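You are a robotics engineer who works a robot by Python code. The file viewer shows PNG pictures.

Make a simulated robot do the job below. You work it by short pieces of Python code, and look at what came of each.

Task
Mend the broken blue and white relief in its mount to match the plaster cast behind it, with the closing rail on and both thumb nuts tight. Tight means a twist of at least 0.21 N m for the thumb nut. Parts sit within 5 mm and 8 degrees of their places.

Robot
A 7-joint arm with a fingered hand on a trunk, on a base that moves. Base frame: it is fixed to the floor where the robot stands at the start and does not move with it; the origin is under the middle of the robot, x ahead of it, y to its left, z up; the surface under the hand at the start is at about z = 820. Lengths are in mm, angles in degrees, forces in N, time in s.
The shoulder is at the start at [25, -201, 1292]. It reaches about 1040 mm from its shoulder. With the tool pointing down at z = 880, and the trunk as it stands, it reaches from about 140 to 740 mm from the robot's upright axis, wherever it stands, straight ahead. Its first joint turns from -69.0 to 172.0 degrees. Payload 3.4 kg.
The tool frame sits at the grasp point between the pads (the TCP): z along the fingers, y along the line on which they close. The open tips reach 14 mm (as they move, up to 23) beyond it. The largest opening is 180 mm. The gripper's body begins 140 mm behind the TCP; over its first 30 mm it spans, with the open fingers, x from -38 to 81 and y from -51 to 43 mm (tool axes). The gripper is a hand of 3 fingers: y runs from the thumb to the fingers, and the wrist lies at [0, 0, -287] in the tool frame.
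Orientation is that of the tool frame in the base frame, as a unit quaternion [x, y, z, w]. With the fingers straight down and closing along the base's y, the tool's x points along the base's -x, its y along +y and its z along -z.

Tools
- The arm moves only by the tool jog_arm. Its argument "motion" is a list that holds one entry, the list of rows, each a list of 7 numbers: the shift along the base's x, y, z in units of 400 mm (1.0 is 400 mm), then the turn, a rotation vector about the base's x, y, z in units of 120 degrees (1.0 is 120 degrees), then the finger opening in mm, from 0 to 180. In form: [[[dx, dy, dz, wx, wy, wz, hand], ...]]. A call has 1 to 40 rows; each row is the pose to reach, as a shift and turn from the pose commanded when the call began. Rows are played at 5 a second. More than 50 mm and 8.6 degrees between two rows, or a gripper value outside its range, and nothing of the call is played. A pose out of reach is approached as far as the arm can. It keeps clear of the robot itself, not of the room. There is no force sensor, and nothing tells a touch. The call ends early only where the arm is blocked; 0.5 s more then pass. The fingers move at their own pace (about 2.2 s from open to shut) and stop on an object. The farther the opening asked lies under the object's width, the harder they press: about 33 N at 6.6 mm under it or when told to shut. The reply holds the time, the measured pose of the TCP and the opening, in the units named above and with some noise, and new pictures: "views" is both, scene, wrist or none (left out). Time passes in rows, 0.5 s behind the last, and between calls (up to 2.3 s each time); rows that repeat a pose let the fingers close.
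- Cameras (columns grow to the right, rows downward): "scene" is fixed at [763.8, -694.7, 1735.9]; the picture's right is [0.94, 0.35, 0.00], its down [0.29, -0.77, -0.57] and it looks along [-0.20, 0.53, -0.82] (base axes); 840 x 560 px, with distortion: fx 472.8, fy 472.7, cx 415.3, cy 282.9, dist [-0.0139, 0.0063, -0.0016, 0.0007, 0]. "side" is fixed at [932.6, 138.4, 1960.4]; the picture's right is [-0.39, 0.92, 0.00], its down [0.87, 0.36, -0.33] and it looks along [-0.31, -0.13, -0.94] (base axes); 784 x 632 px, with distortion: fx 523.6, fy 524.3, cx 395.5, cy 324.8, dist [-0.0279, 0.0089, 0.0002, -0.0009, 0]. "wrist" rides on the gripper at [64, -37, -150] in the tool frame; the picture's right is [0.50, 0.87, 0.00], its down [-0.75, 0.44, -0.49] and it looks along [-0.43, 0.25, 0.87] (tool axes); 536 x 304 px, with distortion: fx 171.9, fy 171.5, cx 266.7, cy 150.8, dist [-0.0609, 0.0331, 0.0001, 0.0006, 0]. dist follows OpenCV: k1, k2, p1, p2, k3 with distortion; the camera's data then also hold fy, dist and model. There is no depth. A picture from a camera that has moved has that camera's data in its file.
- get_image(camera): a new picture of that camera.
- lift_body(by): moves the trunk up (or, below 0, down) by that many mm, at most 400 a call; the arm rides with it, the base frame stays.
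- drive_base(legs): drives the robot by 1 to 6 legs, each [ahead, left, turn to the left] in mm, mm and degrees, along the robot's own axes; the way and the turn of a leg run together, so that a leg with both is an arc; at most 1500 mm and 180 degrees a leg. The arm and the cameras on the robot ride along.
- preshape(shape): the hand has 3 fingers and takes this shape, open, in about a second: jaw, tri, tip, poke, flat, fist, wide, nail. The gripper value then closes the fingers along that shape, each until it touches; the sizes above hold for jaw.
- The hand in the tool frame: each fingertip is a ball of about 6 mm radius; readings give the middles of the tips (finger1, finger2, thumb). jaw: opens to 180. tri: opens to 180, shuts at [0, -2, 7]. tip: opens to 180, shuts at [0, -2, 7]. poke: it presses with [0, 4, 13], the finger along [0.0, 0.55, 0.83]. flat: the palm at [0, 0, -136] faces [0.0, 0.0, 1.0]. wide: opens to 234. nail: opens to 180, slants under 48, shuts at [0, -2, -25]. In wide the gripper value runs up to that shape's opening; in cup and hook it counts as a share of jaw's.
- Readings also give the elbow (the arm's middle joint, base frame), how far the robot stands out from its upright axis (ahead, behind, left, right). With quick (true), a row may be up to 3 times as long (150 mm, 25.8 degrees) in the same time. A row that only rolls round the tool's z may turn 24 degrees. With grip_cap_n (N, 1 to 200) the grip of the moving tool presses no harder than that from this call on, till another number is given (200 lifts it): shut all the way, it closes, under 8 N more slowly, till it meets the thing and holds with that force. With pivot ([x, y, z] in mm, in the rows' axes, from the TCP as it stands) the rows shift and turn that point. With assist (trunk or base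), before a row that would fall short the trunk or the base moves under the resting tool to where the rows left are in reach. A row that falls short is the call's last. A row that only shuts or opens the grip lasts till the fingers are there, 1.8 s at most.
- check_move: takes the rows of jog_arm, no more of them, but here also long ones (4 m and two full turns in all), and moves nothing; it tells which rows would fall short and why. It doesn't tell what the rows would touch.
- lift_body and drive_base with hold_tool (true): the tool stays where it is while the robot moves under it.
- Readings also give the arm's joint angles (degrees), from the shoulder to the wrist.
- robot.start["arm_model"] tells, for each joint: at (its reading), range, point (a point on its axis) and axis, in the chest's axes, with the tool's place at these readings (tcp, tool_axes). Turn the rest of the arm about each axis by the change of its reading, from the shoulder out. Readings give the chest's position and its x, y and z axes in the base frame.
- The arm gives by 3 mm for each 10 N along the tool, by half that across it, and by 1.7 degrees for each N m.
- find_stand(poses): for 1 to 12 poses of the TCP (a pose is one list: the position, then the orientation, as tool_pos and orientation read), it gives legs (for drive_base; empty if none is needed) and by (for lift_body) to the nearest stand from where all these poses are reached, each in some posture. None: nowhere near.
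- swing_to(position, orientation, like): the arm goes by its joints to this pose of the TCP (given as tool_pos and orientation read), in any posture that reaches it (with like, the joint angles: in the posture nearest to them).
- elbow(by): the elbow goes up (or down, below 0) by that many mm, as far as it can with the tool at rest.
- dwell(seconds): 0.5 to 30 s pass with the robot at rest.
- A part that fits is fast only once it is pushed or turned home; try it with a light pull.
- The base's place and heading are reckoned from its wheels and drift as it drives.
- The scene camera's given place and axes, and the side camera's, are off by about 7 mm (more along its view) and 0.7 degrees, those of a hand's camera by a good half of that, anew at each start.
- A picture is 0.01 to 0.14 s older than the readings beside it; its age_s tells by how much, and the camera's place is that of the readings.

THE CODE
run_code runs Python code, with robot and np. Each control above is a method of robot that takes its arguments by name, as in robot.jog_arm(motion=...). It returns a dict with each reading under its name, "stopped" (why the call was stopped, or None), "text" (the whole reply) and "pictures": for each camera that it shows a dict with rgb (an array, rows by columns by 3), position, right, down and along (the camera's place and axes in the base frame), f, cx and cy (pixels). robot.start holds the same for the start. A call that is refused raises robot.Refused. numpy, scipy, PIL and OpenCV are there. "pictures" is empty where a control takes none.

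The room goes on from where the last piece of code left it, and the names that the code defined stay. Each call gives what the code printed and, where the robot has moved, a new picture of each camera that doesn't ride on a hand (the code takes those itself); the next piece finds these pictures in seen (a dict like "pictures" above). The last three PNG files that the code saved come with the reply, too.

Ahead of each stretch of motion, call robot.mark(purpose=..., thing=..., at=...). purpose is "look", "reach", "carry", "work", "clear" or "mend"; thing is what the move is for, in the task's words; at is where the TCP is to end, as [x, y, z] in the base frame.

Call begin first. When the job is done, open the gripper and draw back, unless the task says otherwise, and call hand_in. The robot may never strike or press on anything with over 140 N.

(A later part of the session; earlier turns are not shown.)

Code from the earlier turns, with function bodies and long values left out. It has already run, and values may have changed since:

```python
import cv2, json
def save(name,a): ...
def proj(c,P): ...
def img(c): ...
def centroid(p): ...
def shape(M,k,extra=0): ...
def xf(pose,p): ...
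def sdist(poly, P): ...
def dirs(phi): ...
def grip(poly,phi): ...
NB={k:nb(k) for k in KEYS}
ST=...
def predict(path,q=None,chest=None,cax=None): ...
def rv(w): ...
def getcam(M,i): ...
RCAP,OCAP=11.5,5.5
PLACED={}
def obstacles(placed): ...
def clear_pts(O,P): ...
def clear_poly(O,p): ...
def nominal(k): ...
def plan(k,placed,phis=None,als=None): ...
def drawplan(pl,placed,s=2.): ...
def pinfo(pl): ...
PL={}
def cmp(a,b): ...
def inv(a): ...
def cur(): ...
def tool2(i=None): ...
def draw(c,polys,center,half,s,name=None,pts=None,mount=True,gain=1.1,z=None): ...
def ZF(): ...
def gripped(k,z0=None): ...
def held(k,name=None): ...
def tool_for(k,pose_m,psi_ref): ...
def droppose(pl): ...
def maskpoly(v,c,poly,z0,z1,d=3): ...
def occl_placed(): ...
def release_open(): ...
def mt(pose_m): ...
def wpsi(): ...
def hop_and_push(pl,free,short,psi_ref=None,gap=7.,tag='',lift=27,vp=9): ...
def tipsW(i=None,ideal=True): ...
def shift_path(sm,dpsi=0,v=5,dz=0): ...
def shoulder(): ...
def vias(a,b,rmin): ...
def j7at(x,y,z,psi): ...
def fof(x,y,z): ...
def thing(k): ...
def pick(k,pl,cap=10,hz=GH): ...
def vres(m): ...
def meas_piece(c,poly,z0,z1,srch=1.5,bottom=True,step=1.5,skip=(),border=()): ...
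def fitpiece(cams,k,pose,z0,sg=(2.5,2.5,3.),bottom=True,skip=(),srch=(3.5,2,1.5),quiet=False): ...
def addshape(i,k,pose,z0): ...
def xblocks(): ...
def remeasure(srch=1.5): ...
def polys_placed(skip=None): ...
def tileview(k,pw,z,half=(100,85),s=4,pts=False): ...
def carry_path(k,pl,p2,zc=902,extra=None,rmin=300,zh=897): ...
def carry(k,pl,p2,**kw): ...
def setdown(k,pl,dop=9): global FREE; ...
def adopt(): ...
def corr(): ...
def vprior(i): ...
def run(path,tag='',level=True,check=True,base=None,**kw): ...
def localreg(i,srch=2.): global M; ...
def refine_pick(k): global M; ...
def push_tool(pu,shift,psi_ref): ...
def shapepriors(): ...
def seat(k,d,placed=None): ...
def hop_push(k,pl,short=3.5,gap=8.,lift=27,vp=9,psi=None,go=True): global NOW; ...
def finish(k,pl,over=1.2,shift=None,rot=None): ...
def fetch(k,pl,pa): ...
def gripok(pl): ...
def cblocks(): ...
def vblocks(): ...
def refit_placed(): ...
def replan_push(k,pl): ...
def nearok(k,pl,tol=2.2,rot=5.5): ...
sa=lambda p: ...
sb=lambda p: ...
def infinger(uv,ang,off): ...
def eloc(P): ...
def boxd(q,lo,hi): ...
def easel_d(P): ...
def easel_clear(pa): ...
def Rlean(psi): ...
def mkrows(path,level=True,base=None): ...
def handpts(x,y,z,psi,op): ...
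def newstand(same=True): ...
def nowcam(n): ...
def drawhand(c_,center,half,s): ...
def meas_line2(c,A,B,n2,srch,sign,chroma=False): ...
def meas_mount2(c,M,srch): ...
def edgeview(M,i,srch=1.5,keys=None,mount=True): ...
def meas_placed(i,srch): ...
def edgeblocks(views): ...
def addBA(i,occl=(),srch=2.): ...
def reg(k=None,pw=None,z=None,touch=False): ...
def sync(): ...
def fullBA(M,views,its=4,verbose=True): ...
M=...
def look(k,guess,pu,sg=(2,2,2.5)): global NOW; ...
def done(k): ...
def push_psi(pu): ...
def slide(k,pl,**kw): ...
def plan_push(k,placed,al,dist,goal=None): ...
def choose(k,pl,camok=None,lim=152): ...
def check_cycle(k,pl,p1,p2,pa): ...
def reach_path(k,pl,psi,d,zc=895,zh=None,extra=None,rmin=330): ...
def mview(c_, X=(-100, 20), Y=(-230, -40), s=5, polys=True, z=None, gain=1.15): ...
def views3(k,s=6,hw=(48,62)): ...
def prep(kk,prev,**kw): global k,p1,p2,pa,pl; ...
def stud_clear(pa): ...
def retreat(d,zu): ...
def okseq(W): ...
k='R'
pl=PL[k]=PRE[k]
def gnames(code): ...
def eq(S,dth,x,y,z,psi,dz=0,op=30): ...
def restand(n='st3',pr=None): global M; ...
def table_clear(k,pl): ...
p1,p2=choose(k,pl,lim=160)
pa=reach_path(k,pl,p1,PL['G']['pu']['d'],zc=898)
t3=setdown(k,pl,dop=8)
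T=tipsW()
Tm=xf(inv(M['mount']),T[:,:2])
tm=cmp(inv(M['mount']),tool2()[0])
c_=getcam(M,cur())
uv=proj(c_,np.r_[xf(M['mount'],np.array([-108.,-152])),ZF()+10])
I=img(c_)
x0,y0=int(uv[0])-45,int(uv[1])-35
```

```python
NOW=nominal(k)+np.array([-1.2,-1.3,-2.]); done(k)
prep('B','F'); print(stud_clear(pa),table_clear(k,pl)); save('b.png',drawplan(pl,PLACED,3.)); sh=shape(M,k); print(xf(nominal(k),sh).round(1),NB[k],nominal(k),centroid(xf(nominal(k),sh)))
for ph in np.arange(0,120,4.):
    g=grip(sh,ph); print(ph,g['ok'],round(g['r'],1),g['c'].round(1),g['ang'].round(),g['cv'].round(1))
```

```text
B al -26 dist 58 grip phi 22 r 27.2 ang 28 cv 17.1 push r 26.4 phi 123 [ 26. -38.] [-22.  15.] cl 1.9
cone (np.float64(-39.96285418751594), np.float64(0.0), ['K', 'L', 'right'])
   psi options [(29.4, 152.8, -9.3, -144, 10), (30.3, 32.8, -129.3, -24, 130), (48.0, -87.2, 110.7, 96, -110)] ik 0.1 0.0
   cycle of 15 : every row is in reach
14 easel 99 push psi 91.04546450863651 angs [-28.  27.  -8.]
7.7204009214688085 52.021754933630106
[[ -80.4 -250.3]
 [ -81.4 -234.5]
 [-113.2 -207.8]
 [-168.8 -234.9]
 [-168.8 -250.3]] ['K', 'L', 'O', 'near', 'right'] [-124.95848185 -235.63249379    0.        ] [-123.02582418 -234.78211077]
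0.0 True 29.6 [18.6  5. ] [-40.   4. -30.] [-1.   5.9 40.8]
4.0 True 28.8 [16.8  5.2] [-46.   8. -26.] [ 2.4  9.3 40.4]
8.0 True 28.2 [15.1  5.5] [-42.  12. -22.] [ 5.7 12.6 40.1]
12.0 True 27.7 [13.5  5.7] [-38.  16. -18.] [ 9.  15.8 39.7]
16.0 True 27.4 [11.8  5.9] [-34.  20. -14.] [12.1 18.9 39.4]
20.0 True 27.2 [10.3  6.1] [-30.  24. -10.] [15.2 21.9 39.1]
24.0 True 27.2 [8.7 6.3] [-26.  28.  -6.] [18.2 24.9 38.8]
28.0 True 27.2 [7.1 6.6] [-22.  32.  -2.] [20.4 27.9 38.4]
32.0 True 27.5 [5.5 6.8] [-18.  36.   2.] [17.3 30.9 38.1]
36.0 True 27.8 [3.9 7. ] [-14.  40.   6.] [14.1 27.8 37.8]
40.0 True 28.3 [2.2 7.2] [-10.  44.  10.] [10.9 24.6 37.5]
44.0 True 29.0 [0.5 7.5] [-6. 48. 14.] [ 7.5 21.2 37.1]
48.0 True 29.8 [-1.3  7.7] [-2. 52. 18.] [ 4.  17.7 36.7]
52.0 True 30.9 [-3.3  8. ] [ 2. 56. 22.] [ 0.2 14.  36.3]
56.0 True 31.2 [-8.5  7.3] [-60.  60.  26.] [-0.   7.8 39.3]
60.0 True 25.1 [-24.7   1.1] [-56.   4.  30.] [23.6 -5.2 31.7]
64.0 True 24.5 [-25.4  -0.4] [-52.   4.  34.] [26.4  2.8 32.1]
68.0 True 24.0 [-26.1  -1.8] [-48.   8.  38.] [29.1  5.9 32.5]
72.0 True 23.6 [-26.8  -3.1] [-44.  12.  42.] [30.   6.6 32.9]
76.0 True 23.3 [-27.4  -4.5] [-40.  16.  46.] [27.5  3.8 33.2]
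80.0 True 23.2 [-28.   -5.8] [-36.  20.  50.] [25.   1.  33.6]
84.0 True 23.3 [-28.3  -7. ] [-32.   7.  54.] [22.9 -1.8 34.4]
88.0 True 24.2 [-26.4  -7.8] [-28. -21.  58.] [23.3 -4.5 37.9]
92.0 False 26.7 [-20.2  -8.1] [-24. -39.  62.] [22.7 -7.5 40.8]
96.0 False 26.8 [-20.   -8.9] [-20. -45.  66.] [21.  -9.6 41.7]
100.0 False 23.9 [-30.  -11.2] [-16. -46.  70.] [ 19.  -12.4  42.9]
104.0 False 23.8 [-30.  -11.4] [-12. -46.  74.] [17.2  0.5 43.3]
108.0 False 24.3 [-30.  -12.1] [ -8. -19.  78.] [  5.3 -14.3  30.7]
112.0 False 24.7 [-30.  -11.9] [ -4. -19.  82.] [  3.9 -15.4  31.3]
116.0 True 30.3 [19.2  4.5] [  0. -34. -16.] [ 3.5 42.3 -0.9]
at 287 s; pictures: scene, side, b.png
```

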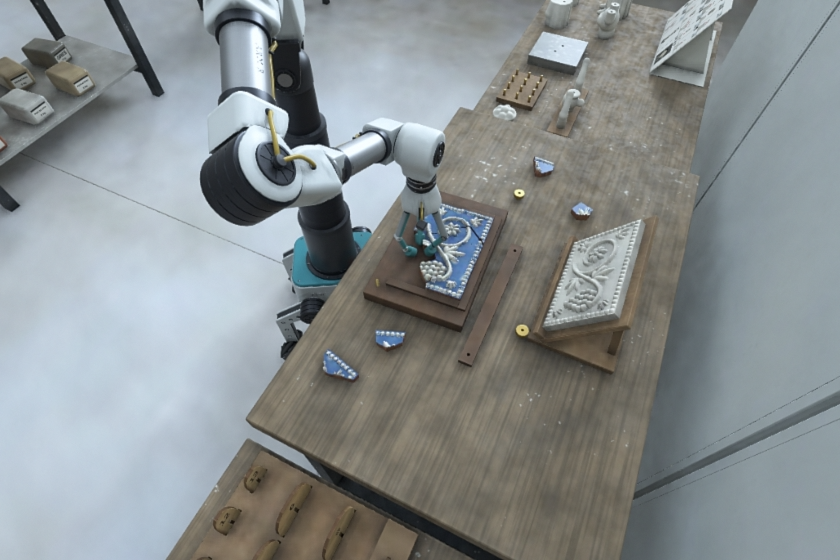

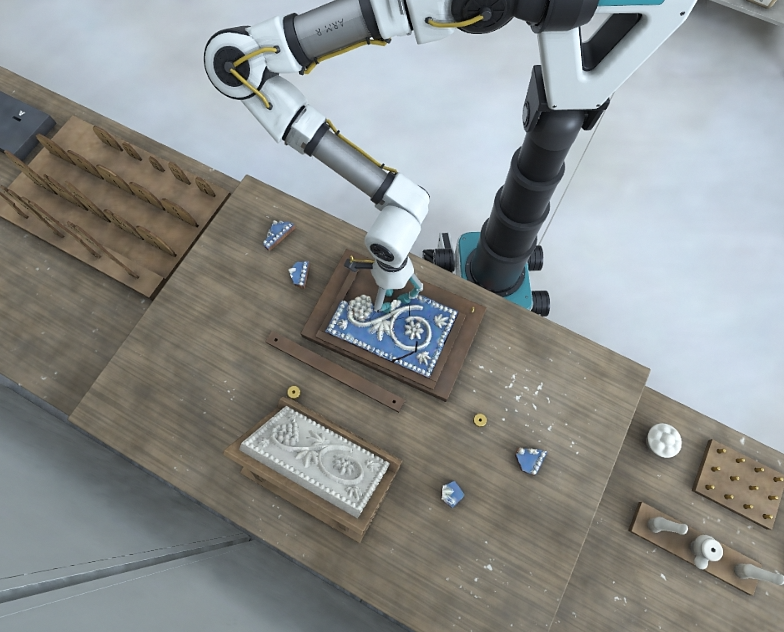

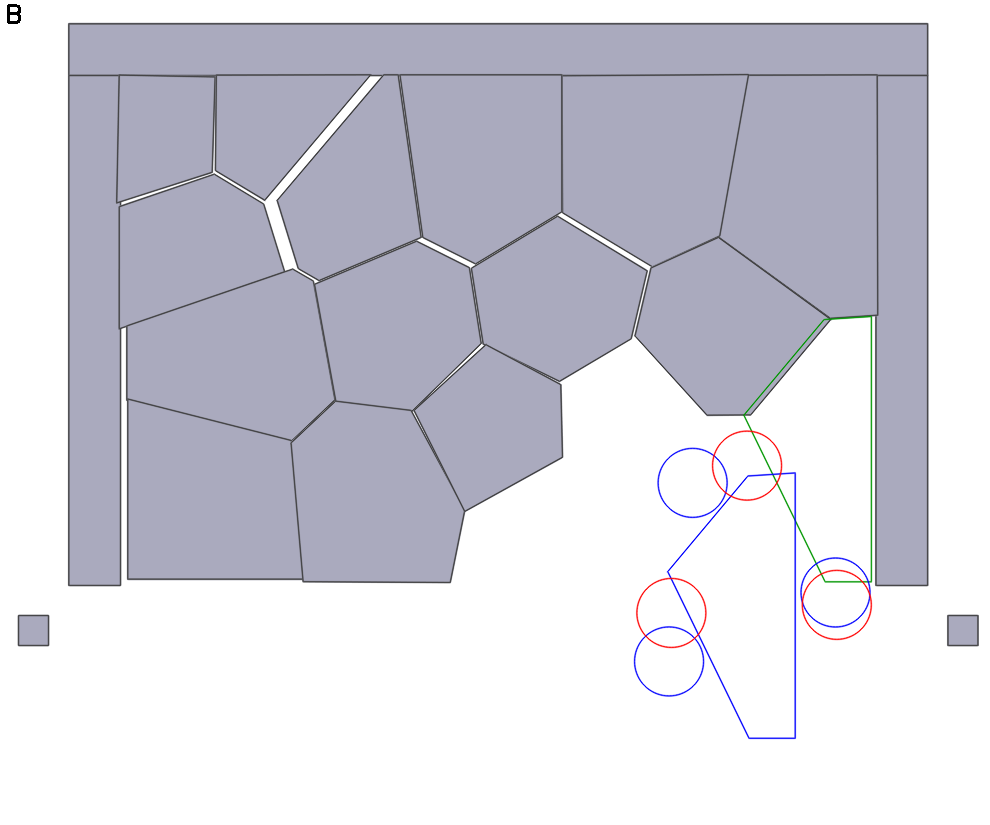

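```python
pa=reach_path(k,pl,p1,PL['F']['pu']['d'],zc=902); print(stud_clear(pa),pa[:4].round())
t1=fetch(k,pl,pa); restand(); print(gripok(pl)); save('a.png',t1)
cpa,_=carry_path(k,pl,p2,zc=907,zh=902); print(stud_clear(cpa),cpa.round()[::2])
```

```text
14.702889452101317 [[528. -36. 868.  81.  20.]
 [527. -38. 876.  81.  20.]
 [526. -39. 890.  81.  20.]
 [521. -59. 905.  85.  23.]]
[99 over B] t=291.3 rows 14 [ 462.1 -368.4  880.6] psi 152.6 err [1.3 0.9 2.2] -0.09 tilt [-0.   0.2] w 55.1 q [6, 109, -96, 108, 0, 1, -130]  
   pick view (4, (136, 57), 0) v [ 0.46 -1.36 -1.54  0.12 -0.04  0.03] shard moved [-0.37 -0.02 -0.31] sd [0.06 0.04 0.08]
[100 B gripped] t=294.0 rows 8 [ 459.4 -368.7  836.6] psi 152.5 err [-1.   0.6  0.2] 0.12 tilt [ 0.1 -0.1] w 38.6 q [10, 102, -100, 103, 0, -1, -130]  
   fit B n [[3, 1, 14, 17, 71]] d [-0.33 -0.26 -0.25] sd [0.11 0.07 0.15]
   r pred 27.2, tips [24.5 25.3 23.9] dz 16.6
   stand 30 [-1.51 -3.79  0.13] [0.14 0.14 0.02]
True
14.815766686646155 [[ 460. -369.  844.  153.   24.]
 [ 460. -367.  881.  151.   24.]
 [ 464. -340.  901.  136.   24.]
 [ 467. -313.  906.  120.   24.]
 [ 470. -286.  909.  104.   24.]
 [ 474. -259.  908.   89.   24.]
 [ 477. -231.  907.   73.   24.]
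 [ 481. -204.  906.   57.   24.]
 [ 484. -177.  905.   41.   24.]
 [ 487. -149.  904.   26.   24.]
 [ 491. -122.  903.   10.   24.]
 [ 494.  -98.  902.   -4.   24.]
 [ 495.  -89.  902.   -9.   24.]]
at 294 s; pictures: scene, side, a.png
```

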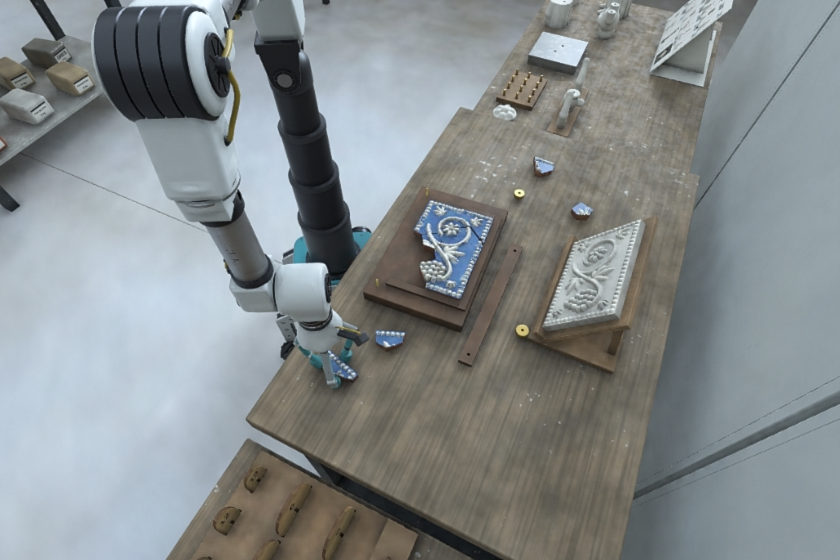

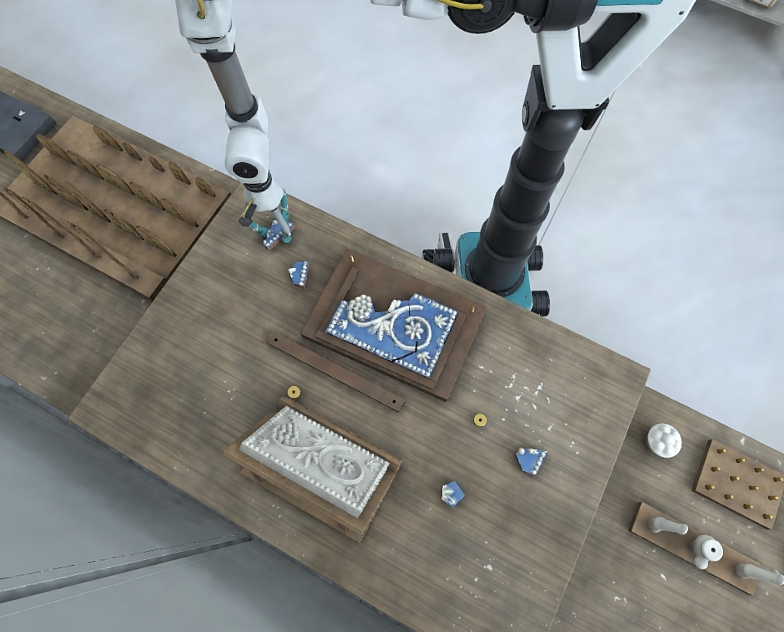

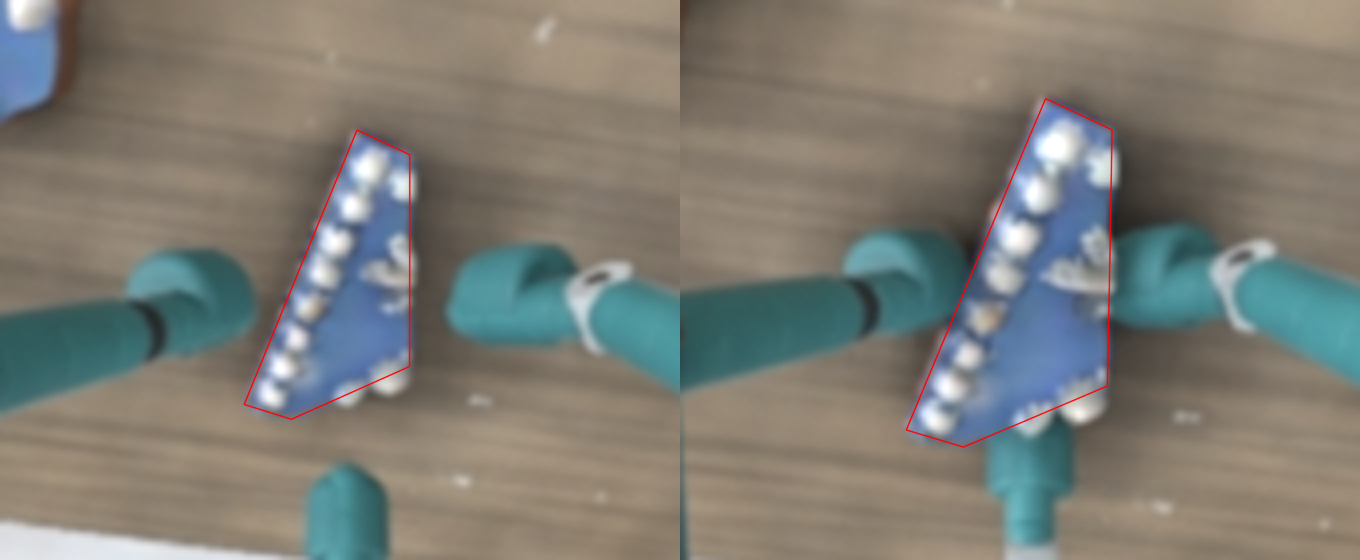

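```python
t2=carry(k,pl,p2,zc=907,zh=902); restand(); save('b.png',t2); print(tool2(),tool_for(k,droppose(pl),wpsi()),ST['r']['elbow'])
tt=tool_for(k,droppose(pl),wpsi()); caps=xf(inv(M['mount']),tt[:2]+(ST['width']/2+6+4+OCAP)*dirs(tt[2]+30)); print('cap clearance when open',(clear_pts(obstacles(PLACED),caps)-RCAP).round(1))
```

```text
[101 B over mount] t=300.1 rows 25 [494.9 -89.6 902.6] psi -9.1 err [-0.1 -0.3  0.6] -0.12 tilt [0.  0.5] w 39.2 q [24, 92, -85, 140, 37, -53, 10]  
   reg (2, (46, 23), 25) [-0.23  0.3  -0.91 -0.09 -0.06  0.05]
   fit B n [[2, 1, 14, 17, 66]] d [ 0.13 -1.56 -0.07] sd [0.13 0.09 0.17]
   stand 31 [-1.51 -3.78  0.14] [0.14 0.14 0.02]
(array([493.34433755, -93.30231044,  -8.95324164]), np.float64(901.6570368886951)) [493.51096923 -91.69735242  -8.80973619] [407.7, -355.5, 1422.9]
cap clearance when open [11.6 63.3  2.8]
at 300 s; pictures: scene, side, b.png
```

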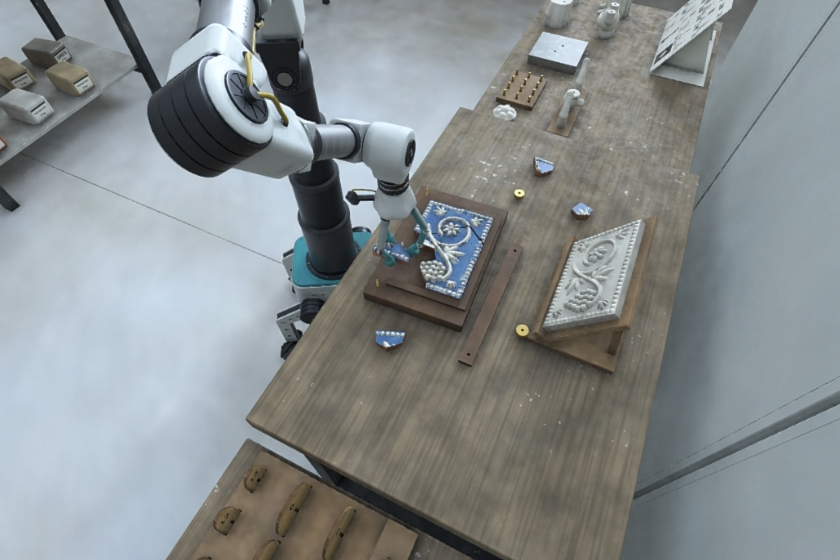

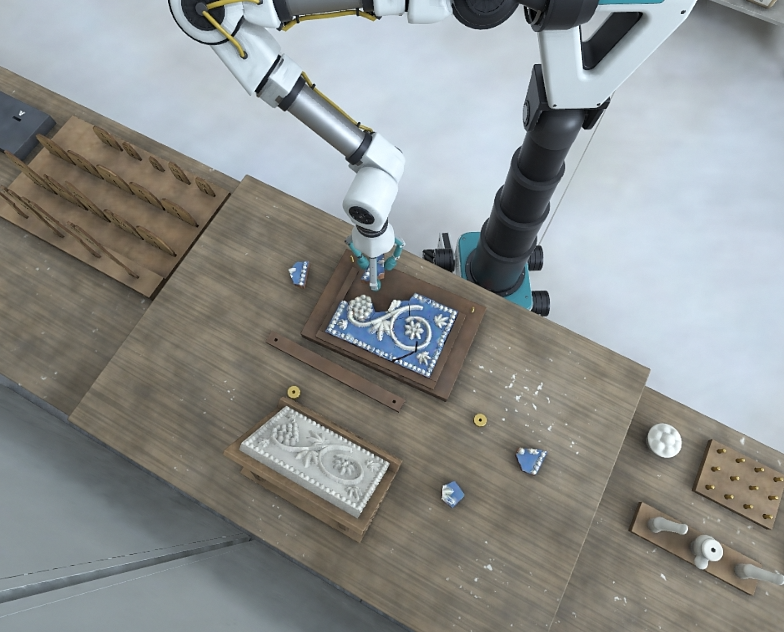

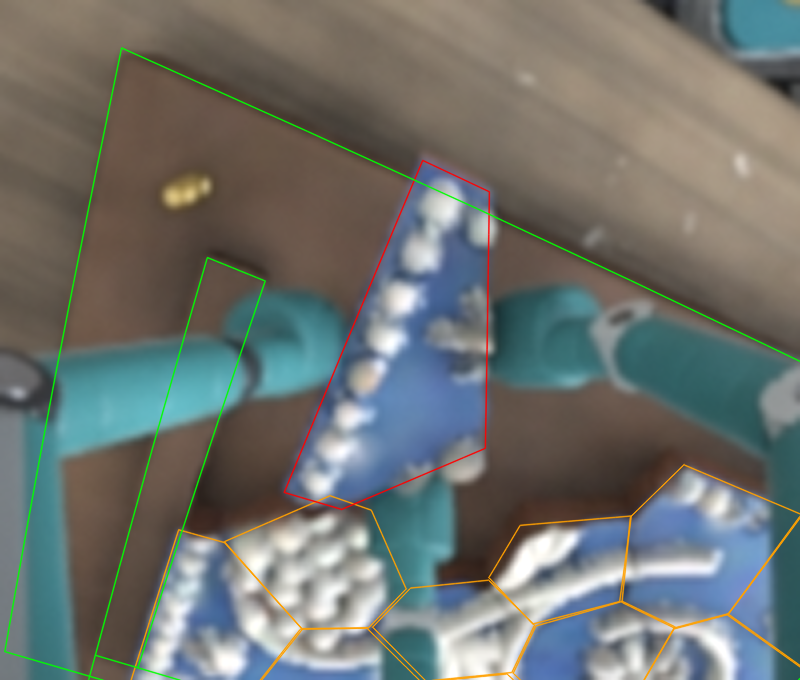

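```python
t3=setdown(k,pl,dop=8); restand(); save('b.png',t3)
print(seat(k,pl['pu']['d'])-nominal(k)); replan_push(k,pl); print(seat(k,pl['pu']['d'])-nominal(k),wpsi(),push_psi(pl['pu']),ST['q'][6])
pa=hop_push(k,pl,psi=-29,go=False,lift=28); print(robot.check_move(motion=[mkrows(pa)])['text']); print(predict(pa)[::2].round()); print(stud_clear(pa)); save('a.png',drawplan(pl,PLACED,3.))
```

```text
[102 B set down] t=302.3 rows 7 [493.6 -88.  865.8] psi -9.1 err [-1.2 -0.3  1.2] -0.19 tilt [0.1 0. ] w 47.3 q [22, 88, -86, 134, 34, -52, 12]  
   reg (6, (68, 25), 19) [ 0.69 -0.21 -1.13 -0.13 -0.03  0.05]
   fit B n [[2, 4, 12, 17, 57]] d [ 0.24 -0.35 -0.22] sd [0.12 0.09 0.18]
   free-drop [-0.3 -0.4 -0.4]
   stand 32 [-1.51 -3.79  0.14] [0.14 0.14 0.02]
[-0.42493861 -1.82230937  0.        ]
B al -27 dist 58 grip phi 22 r 27.2 ang 28 cv 17.1 push r 26.9 phi 123 [ 27. -37.] [-24.  15.] cl 1.4
[-0.42493861 -1.82230937  0.        ] -8.94182687158241 -28.54225832177002 11.5
every row is in reach
fingertips at the last pose, as now bent (base frame): [[482.0, -72.0, 861.0], [526.0, -96.0, 861.0], [483.0, -122.0, 861.0]]
[[ 23.  88. -86. 134.  35. -52.  10.   0.]
 [ 24.  91. -85. 138.  37. -53.  11.   0.]
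 [ 21.  90. -88. 142.  28. -56.  34.   0.]
 [ 19.  87. -90. 140.  24. -56.  39.   0.]
 [ 20.  87. -89. 138.  27. -54.  37.   0.]
 [ 21.  88. -88. 136.  30. -52.  34.   0.]
 [ 22.  89. -87. 135.  33. -51.  31.   0.]
 [ 23.  89. -86. 134.  35. -51.  29.   0.]]
26.519389392748785
at 302 s; pictures: scene, side, b.png, a.png
```

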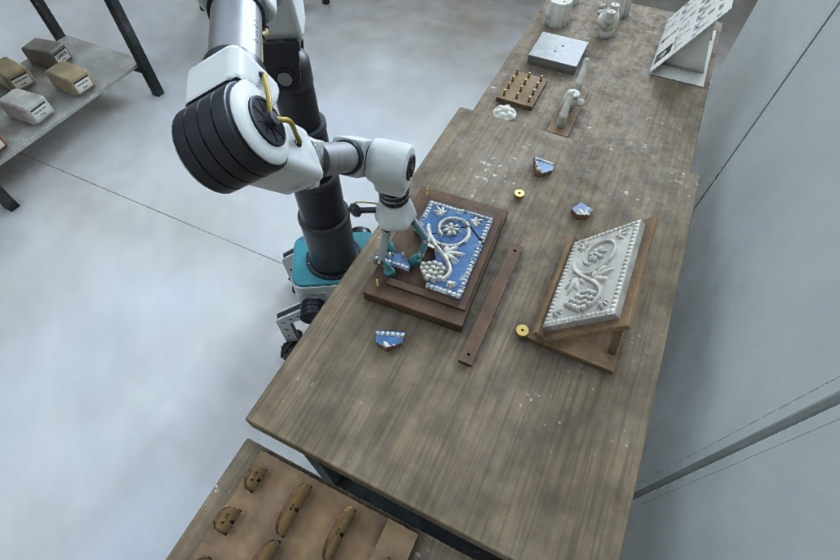

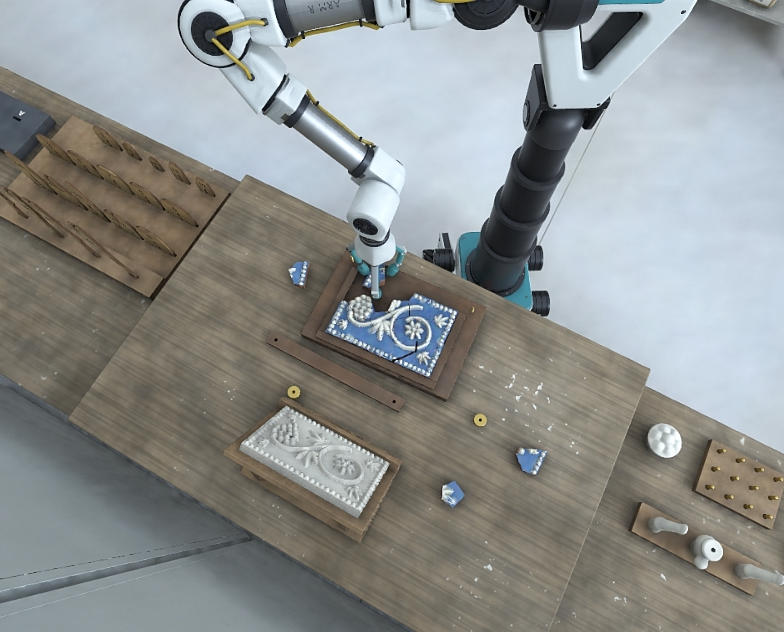

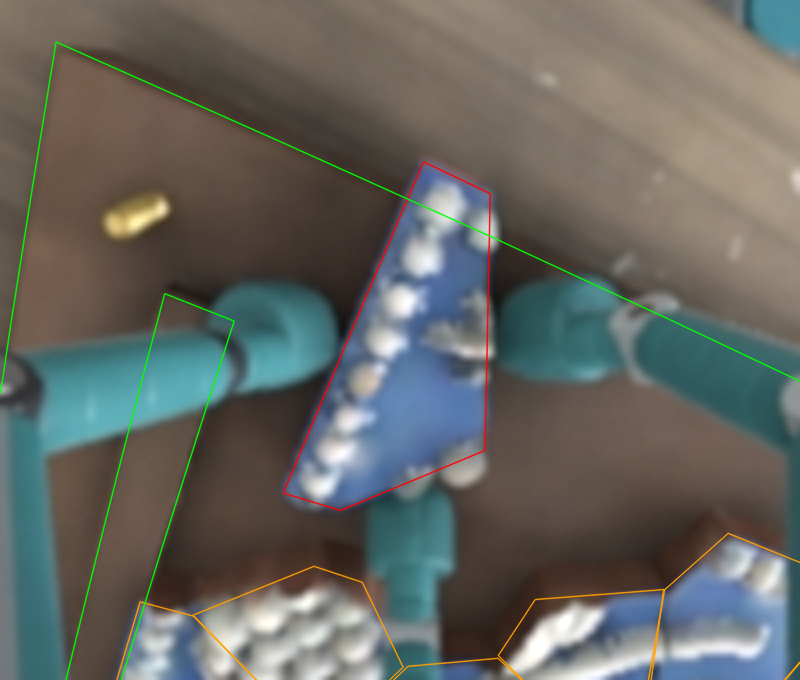

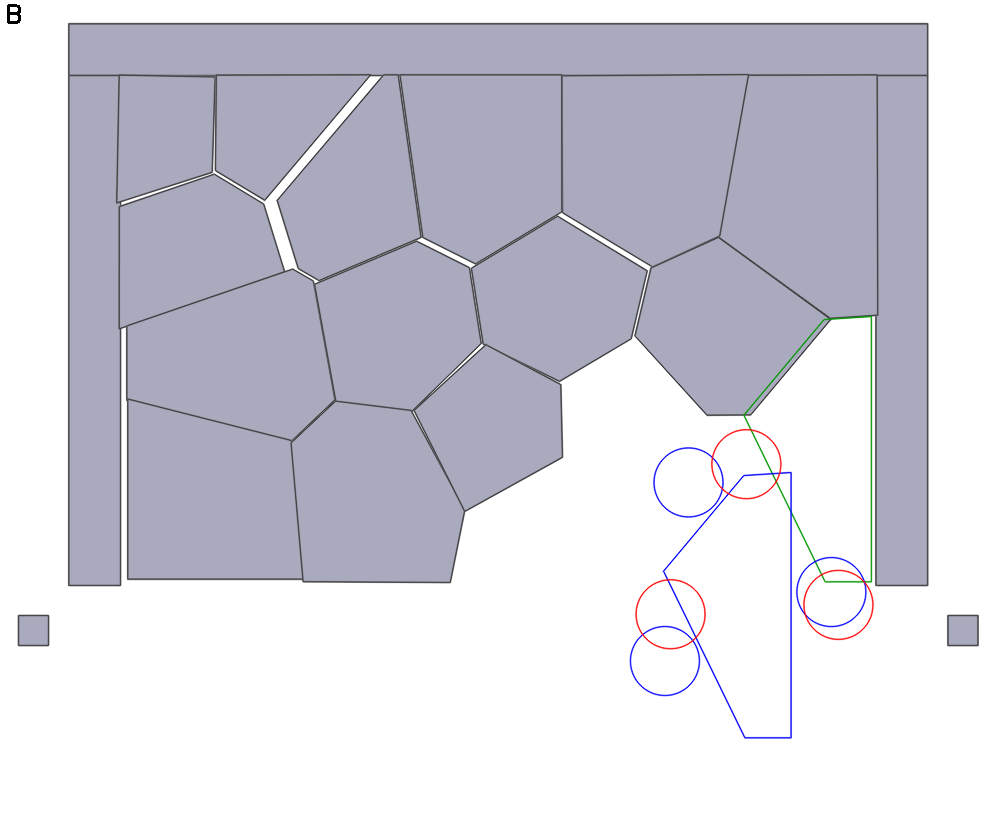

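```python
t1=hop_push(k,pl,psi=-29,short=2.5,lift=28); restand(); print(ST['nowsd'],ST['r']['elbow']); save('a.png',views3(k,hw=(58,52)))
```

```text
[103 B slid] t=306.1 rows 16 [497.2 -97.1 869.5] psi -28.5 err [-0.5 -1.   1.5] 0.16 tilt [-0.1 -0.1] w 41.5 q [22, 89, -85, 134, 35, -52, 29]  
   reg (5, (8, 44), 49) [ 0.43  1.02 -1.53  0.03 -0.08  0.07]
   fit B n [[0, 0, 5, 0, 66]] d [ 0.53 -0.56 -1.08] sd [0.71 0.11 0.33]
   to seat [ 1.7 -0.6  1.1] vs nominal [-2.1 -1.2 -1.1] tips [ 6.1 10. ]
   stand 33 [-1.51 -3.78  0.14] [0.13 0.13 0.02]
[0.71124109 0.11283842 0.32994938] [412.7, -354.2, 1400.8]
at 306 s; pictures: scene, side, a.png
```

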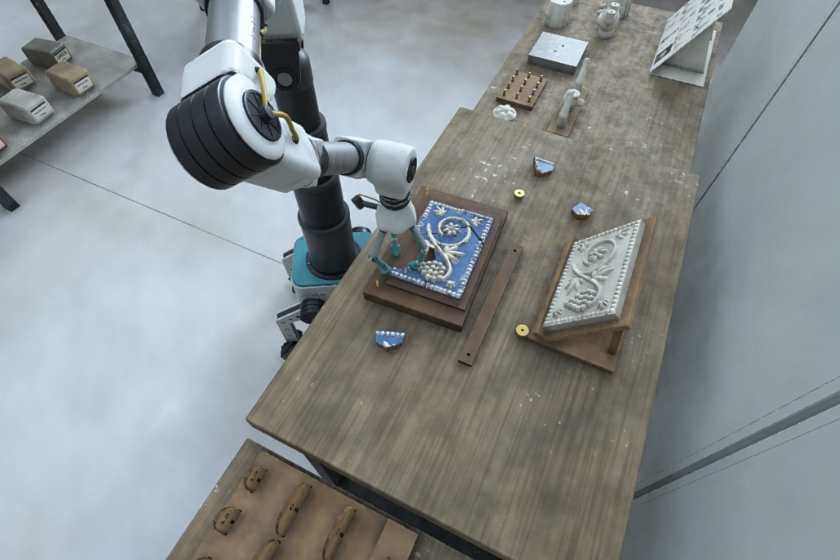

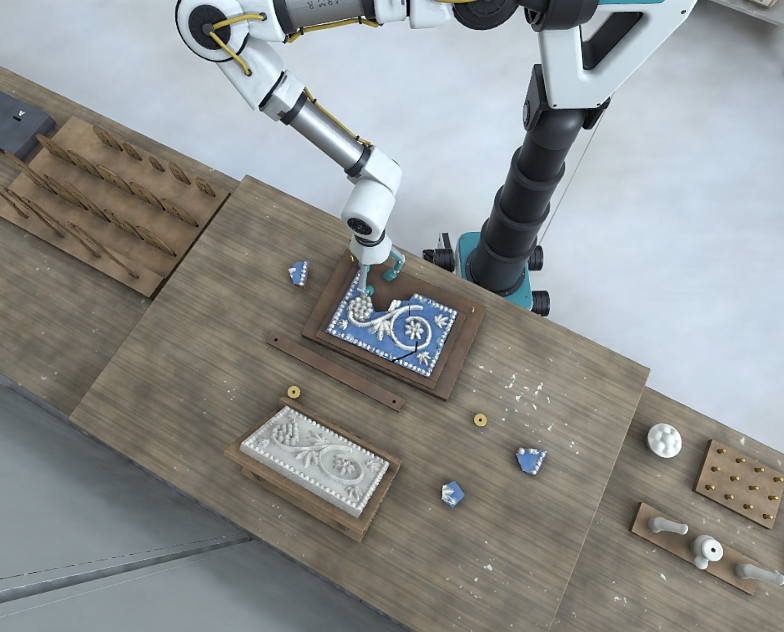

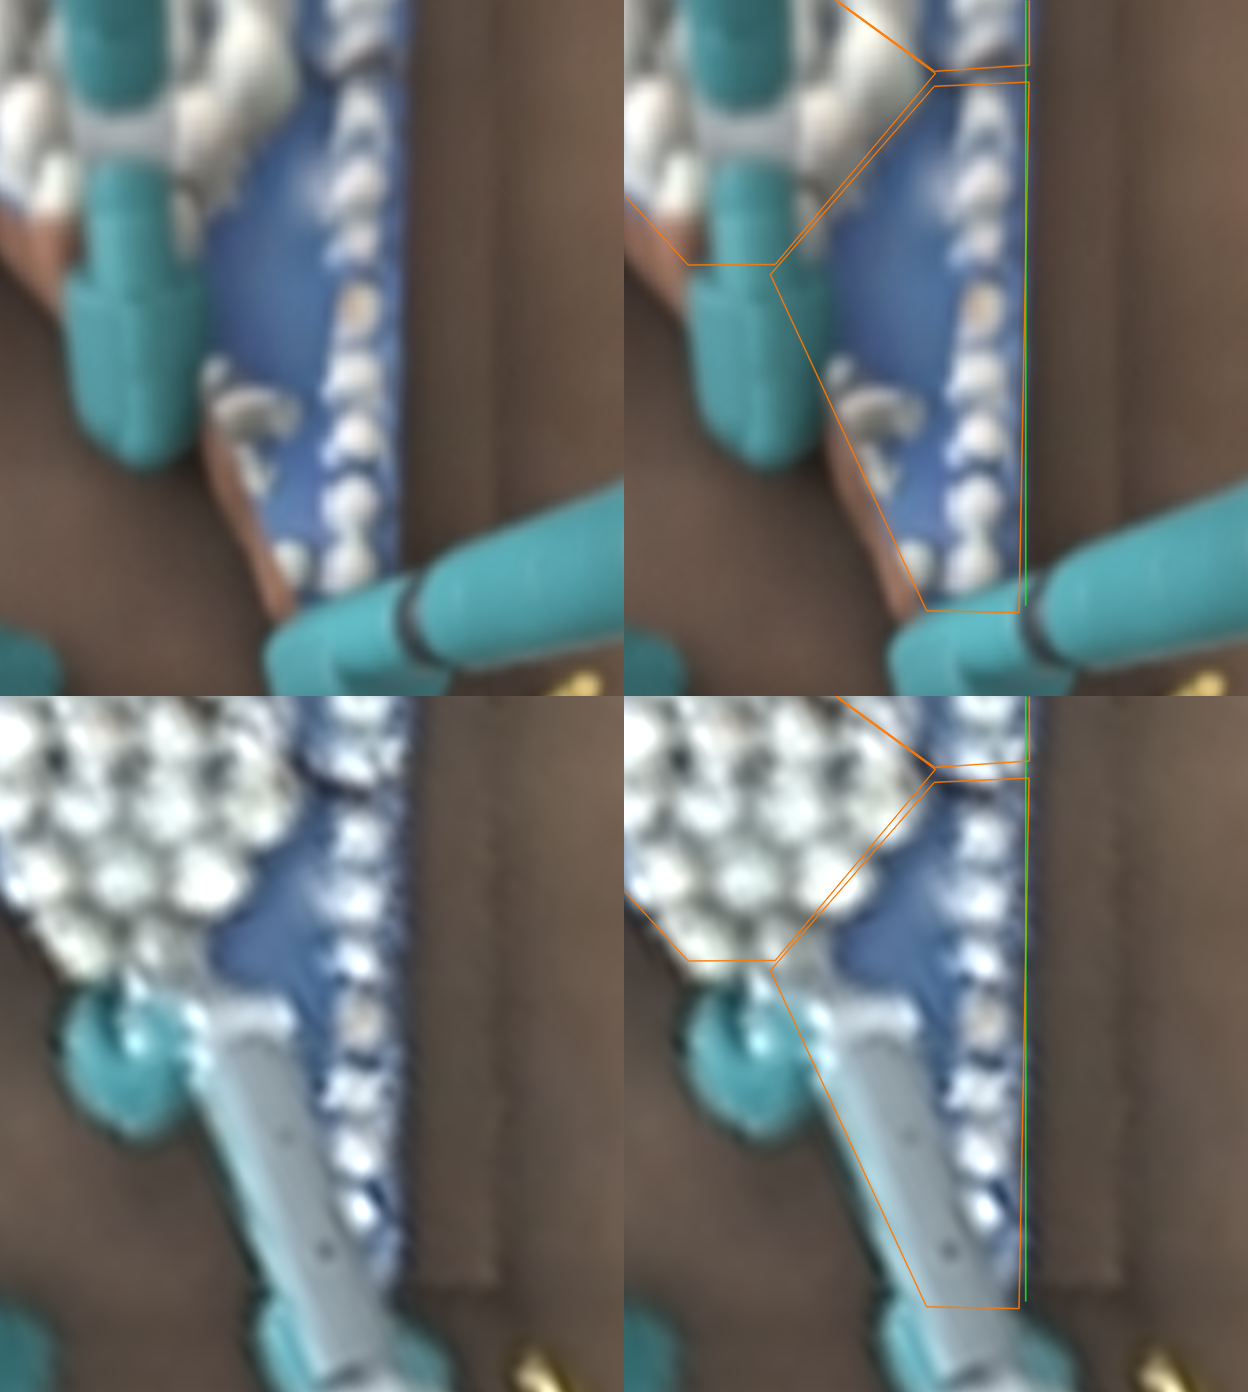

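```python
im=finish(k,pl,shift=(2.5,-1.2),rot=0.8); print(ST['nowsd']); save('a.png',views3(k,hw=(58,52)))
```

```text
[104 B home] t=307.0 rows 2 [499.6 -97.1 868.1] psi -28.0 err [-0.2  0.8  0.2] -0.31 tilt [-0.2  0. ] w 41.8 q [22, 89, -85, 134, 36, -51, 28]  
   reg (4, (8, 32), 47) [-0.08 -0.48 -0.25 -0.   -0.14 -0.03]
   fit B n [[0, 0, 5, 0, 69]] d [ 0.32 -0.41 -0.64] sd [0.59 0.11 0.3 ]
   to seat [-0.3  0.4  0.6] vs nominal [-0.1 -2.2 -0.6] tips [6.1 9.8]
[0.59005865 0.10931031 0.29749618]
at 307 s; pictures: scene, side, a.png
```

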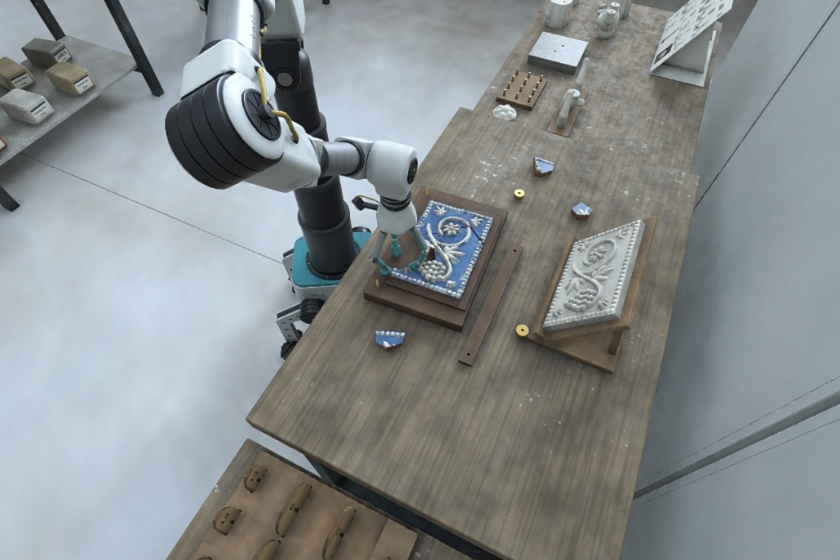

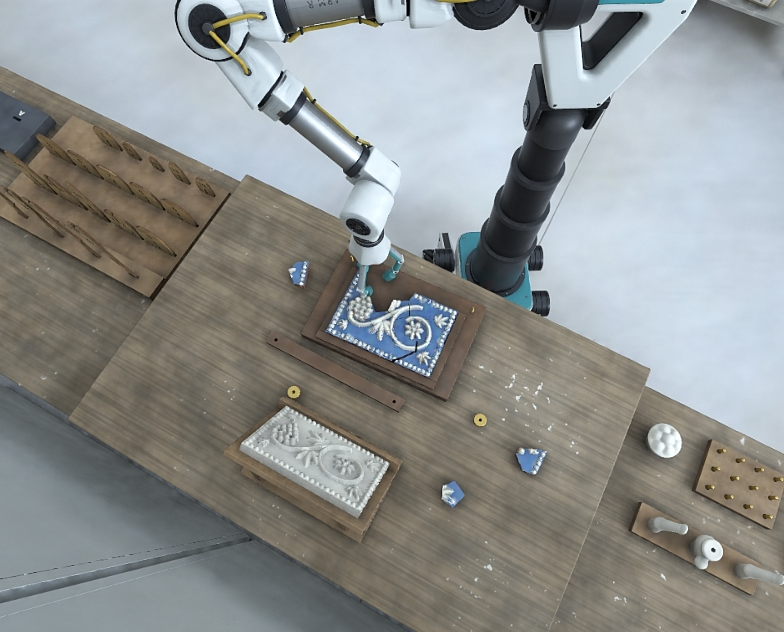

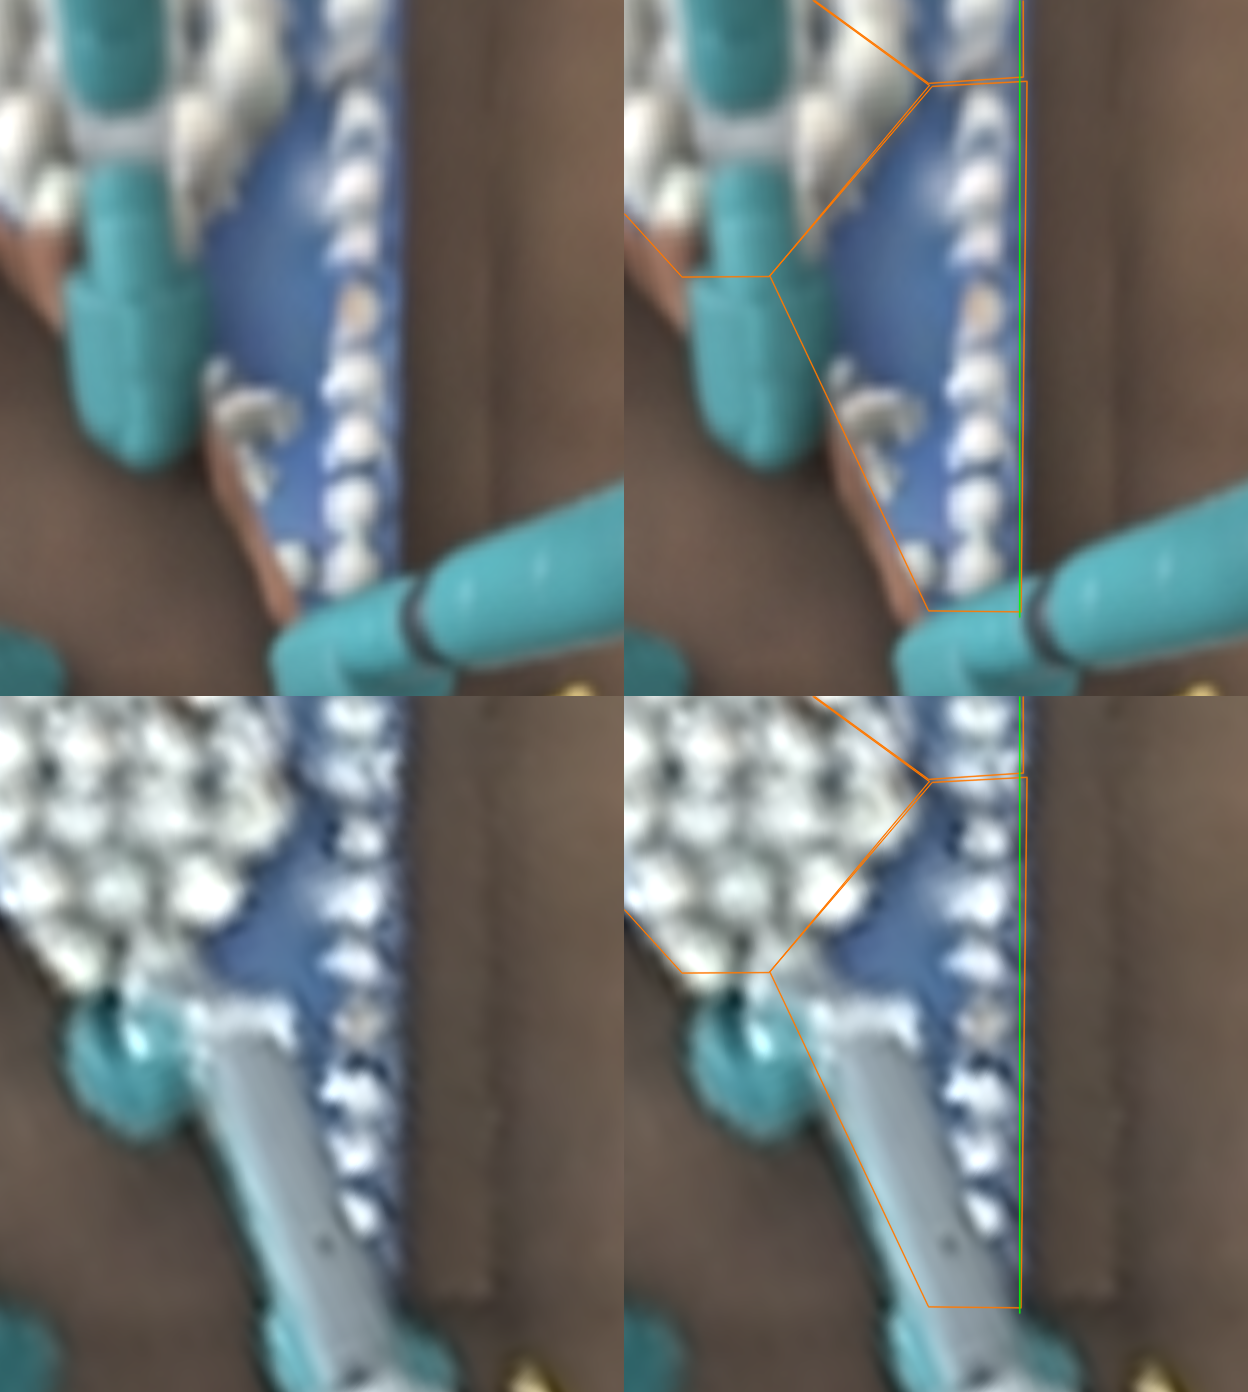

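```python
done(k)
prep('P','B'); print(stud_clear(pa),table_clear(k,pl)); save('b.png',drawplan(pl,PLACED,3.)); print(easel_clear(pa).round()); print(predict(pa)[::3].round())
```

```text
P al 17 dist 46 grip phi 92 r 27.1 ang 19 cv 9.6 push r 14.2 phi -161 [ 33. -50.] [-11.  11.] cl 3.3
cone (np.float64(3.3037520421505207), np.float64(42.28861111690429), ['L', 'D', 'F'])
   psi options [(33.4, -102.5, 59.7, 55, -59)] ik 0.1 0.0
   cycle of 16 : every row is in reach
17 easel 40.112407129690055 push psi -192.5403848384854 angs [ -2. -19.  19.]
25.168154115812435 99
[99. 99. 99. 99. 99. 99. 99. 99. 99. 99. 85. 64. 45. 40. 45. 58. 66.]
[[ 21.  89. -85. 134.  36. -50.  28.   0.]
 [ 26.  88. -80. 136.  43. -57.  31.   0.]
 [ 35.  72. -73. 124.  55. -71.  43.   0.]
 [ 43.  55. -69. 106.  60. -79.  54.   0.]
 [ 51.  38. -67.  81.  61. -82.  62.   0.]
 [ 59.  20. -68.  49.  62. -78.  62.   0.]]
at 307 s; pictures: scene, side, b.png
```

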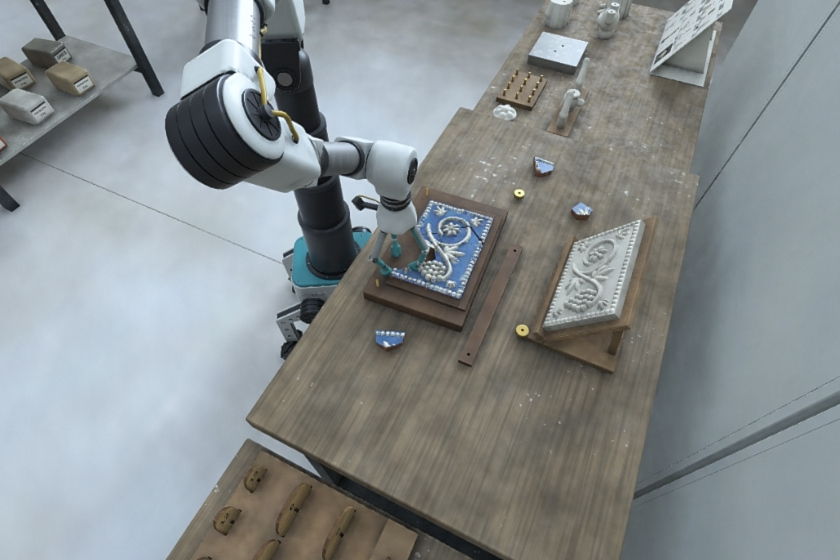

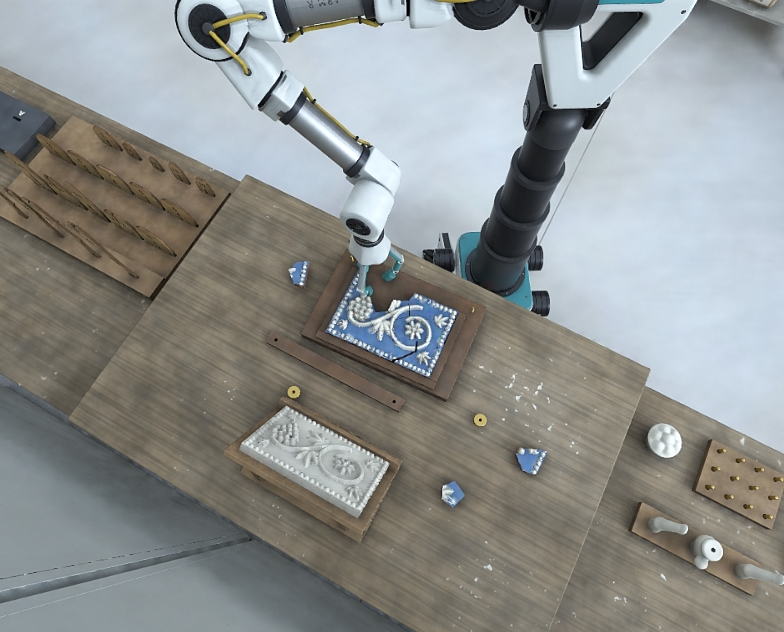

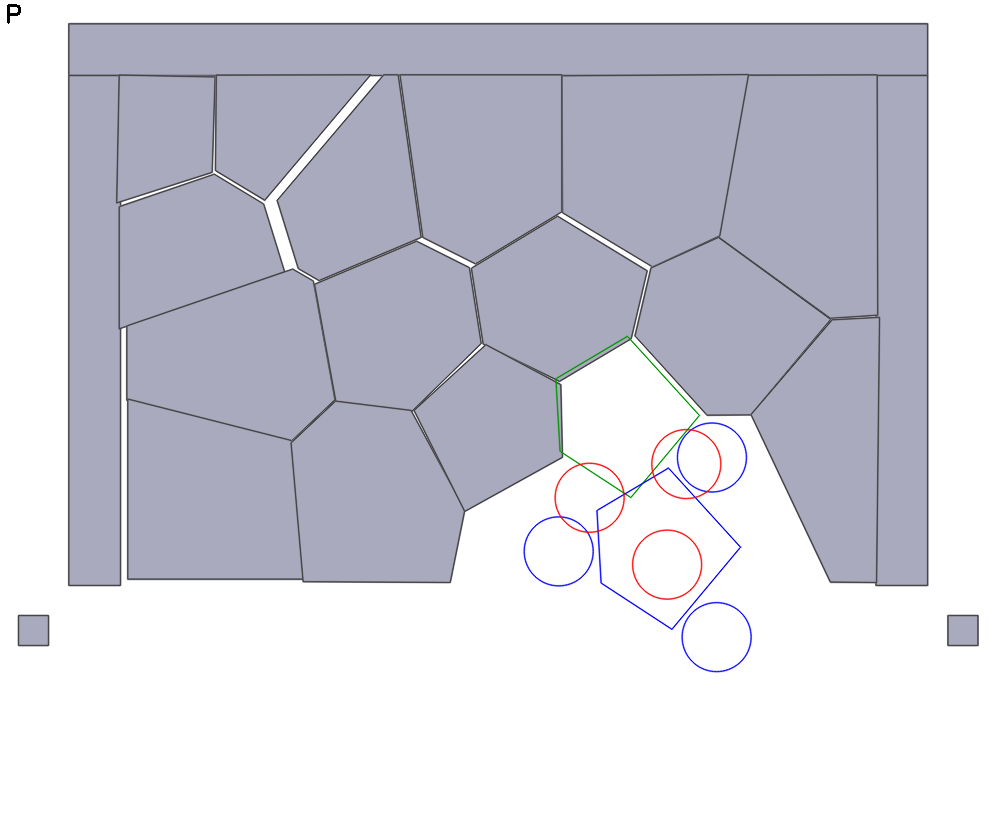

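```python
pa=reach_path(k,pl,p1,PL['B']['pu']['d'],zc=900); print(easel_clear(pa).min())
t1=fetch(k,pl,pa); restand(); print(gripok(pl)); save('a.png',t1)
cpa,_=carry_path(k,pl,p2,zc=906,zh=901); print(stud_clear(cpa),easel_clear(cpa).round())
if gripok(pl) and easel_clear(cpa).min()>20:
    t2=carry(k,pl,p2,zc=906,zh=901); restand(); save('b.png',t2); print(tool2(),tool_for(k,droppose(pl),wpsi()),ST['r']['elbow'])
    tt=tool_for(k,droppose(pl),wpsi()); caps=xf(inv(M['mount']),tt[:2]+(ST['width']/2+6+4+OCAP)*dirs(tt[2]+30)); print('cap clearance when open',(clear_pts(obstacles(PLACED),caps)-RCAP).round(1))
```

```text
42.141337471692204
[105 over P] t=311.8 rows 18 [870.5 243.9 879.8] psi -102.6 err [-0.8  0.7  1.4] 0.09 tilt [-0.4  0.3] w 52.8 q [60, 20, -71, 48, 64, -77, 64]  
   pick view (16, (24, 25), 0) v [ 0.95 -0.53 -1.04 -0.01  0.09  0.07] shard moved [ 0.11 -0.26 -0.73] sd [0.07 0.06 0.29]
[106 P gripped] t=314.3 rows 8 [872.6 244.  836.7] psi -103.4 err [1.2 1.  0.3] -0.02 tilt [ 0.5 -0.2] w 35.9 q [59, 14, -72, 36, 64, -72, 60]  
   fit P n [[8, 10, 0, 4, 9]] d [ 1.19 -0.68  0.05] sd [0.19 0.15 0.99]
   r pred 27.1, tips [24.6 26.7 23.4] dz 16.6
   stand 35 [-1.5  -3.78  0.14] [0.13 0.13 0.02]
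True
72.22881721074137 [63. 67. 73. 77. 68. 63. 62. 64. 71. 82. 94. 99. 99. 99. 99. 99. 99. 99. 99. 99. 99. 99. 99. 99. 99.]
[107 P over mount] t=320.4 rows 25 [504.9 -68.3 901.8] psi 59.6 err [-1.  -1.1  0.8] 0.01 tilt [-0.1  0.1] w 36.5 q [36, 89, -93, 139, 40, -57, -59]  
   reg (2, (0, 72), 117) [ 0.56 -0.43 -1.21  0.08  0.12 -0.  ]
   fit P n [[9, 10, 0, 6, 8]] d [-0.1   0.63 -1.03] sd [0.19 0.14 0.87]
   stand 36 [-1.49 -3.8   0.14] [0.13 0.13 0.02]
(array([504.11241947, -72.66519015,  59.68675598]), np.float64(900.5797702052982)) [504.66416375 -71.73737161  60.7025802 ] [418.3, -350.2, 1404.3]
cap clearance when open [16.7 28.3  2.6]
at 320 s; pictures: scene, side, a.png, b.png
```

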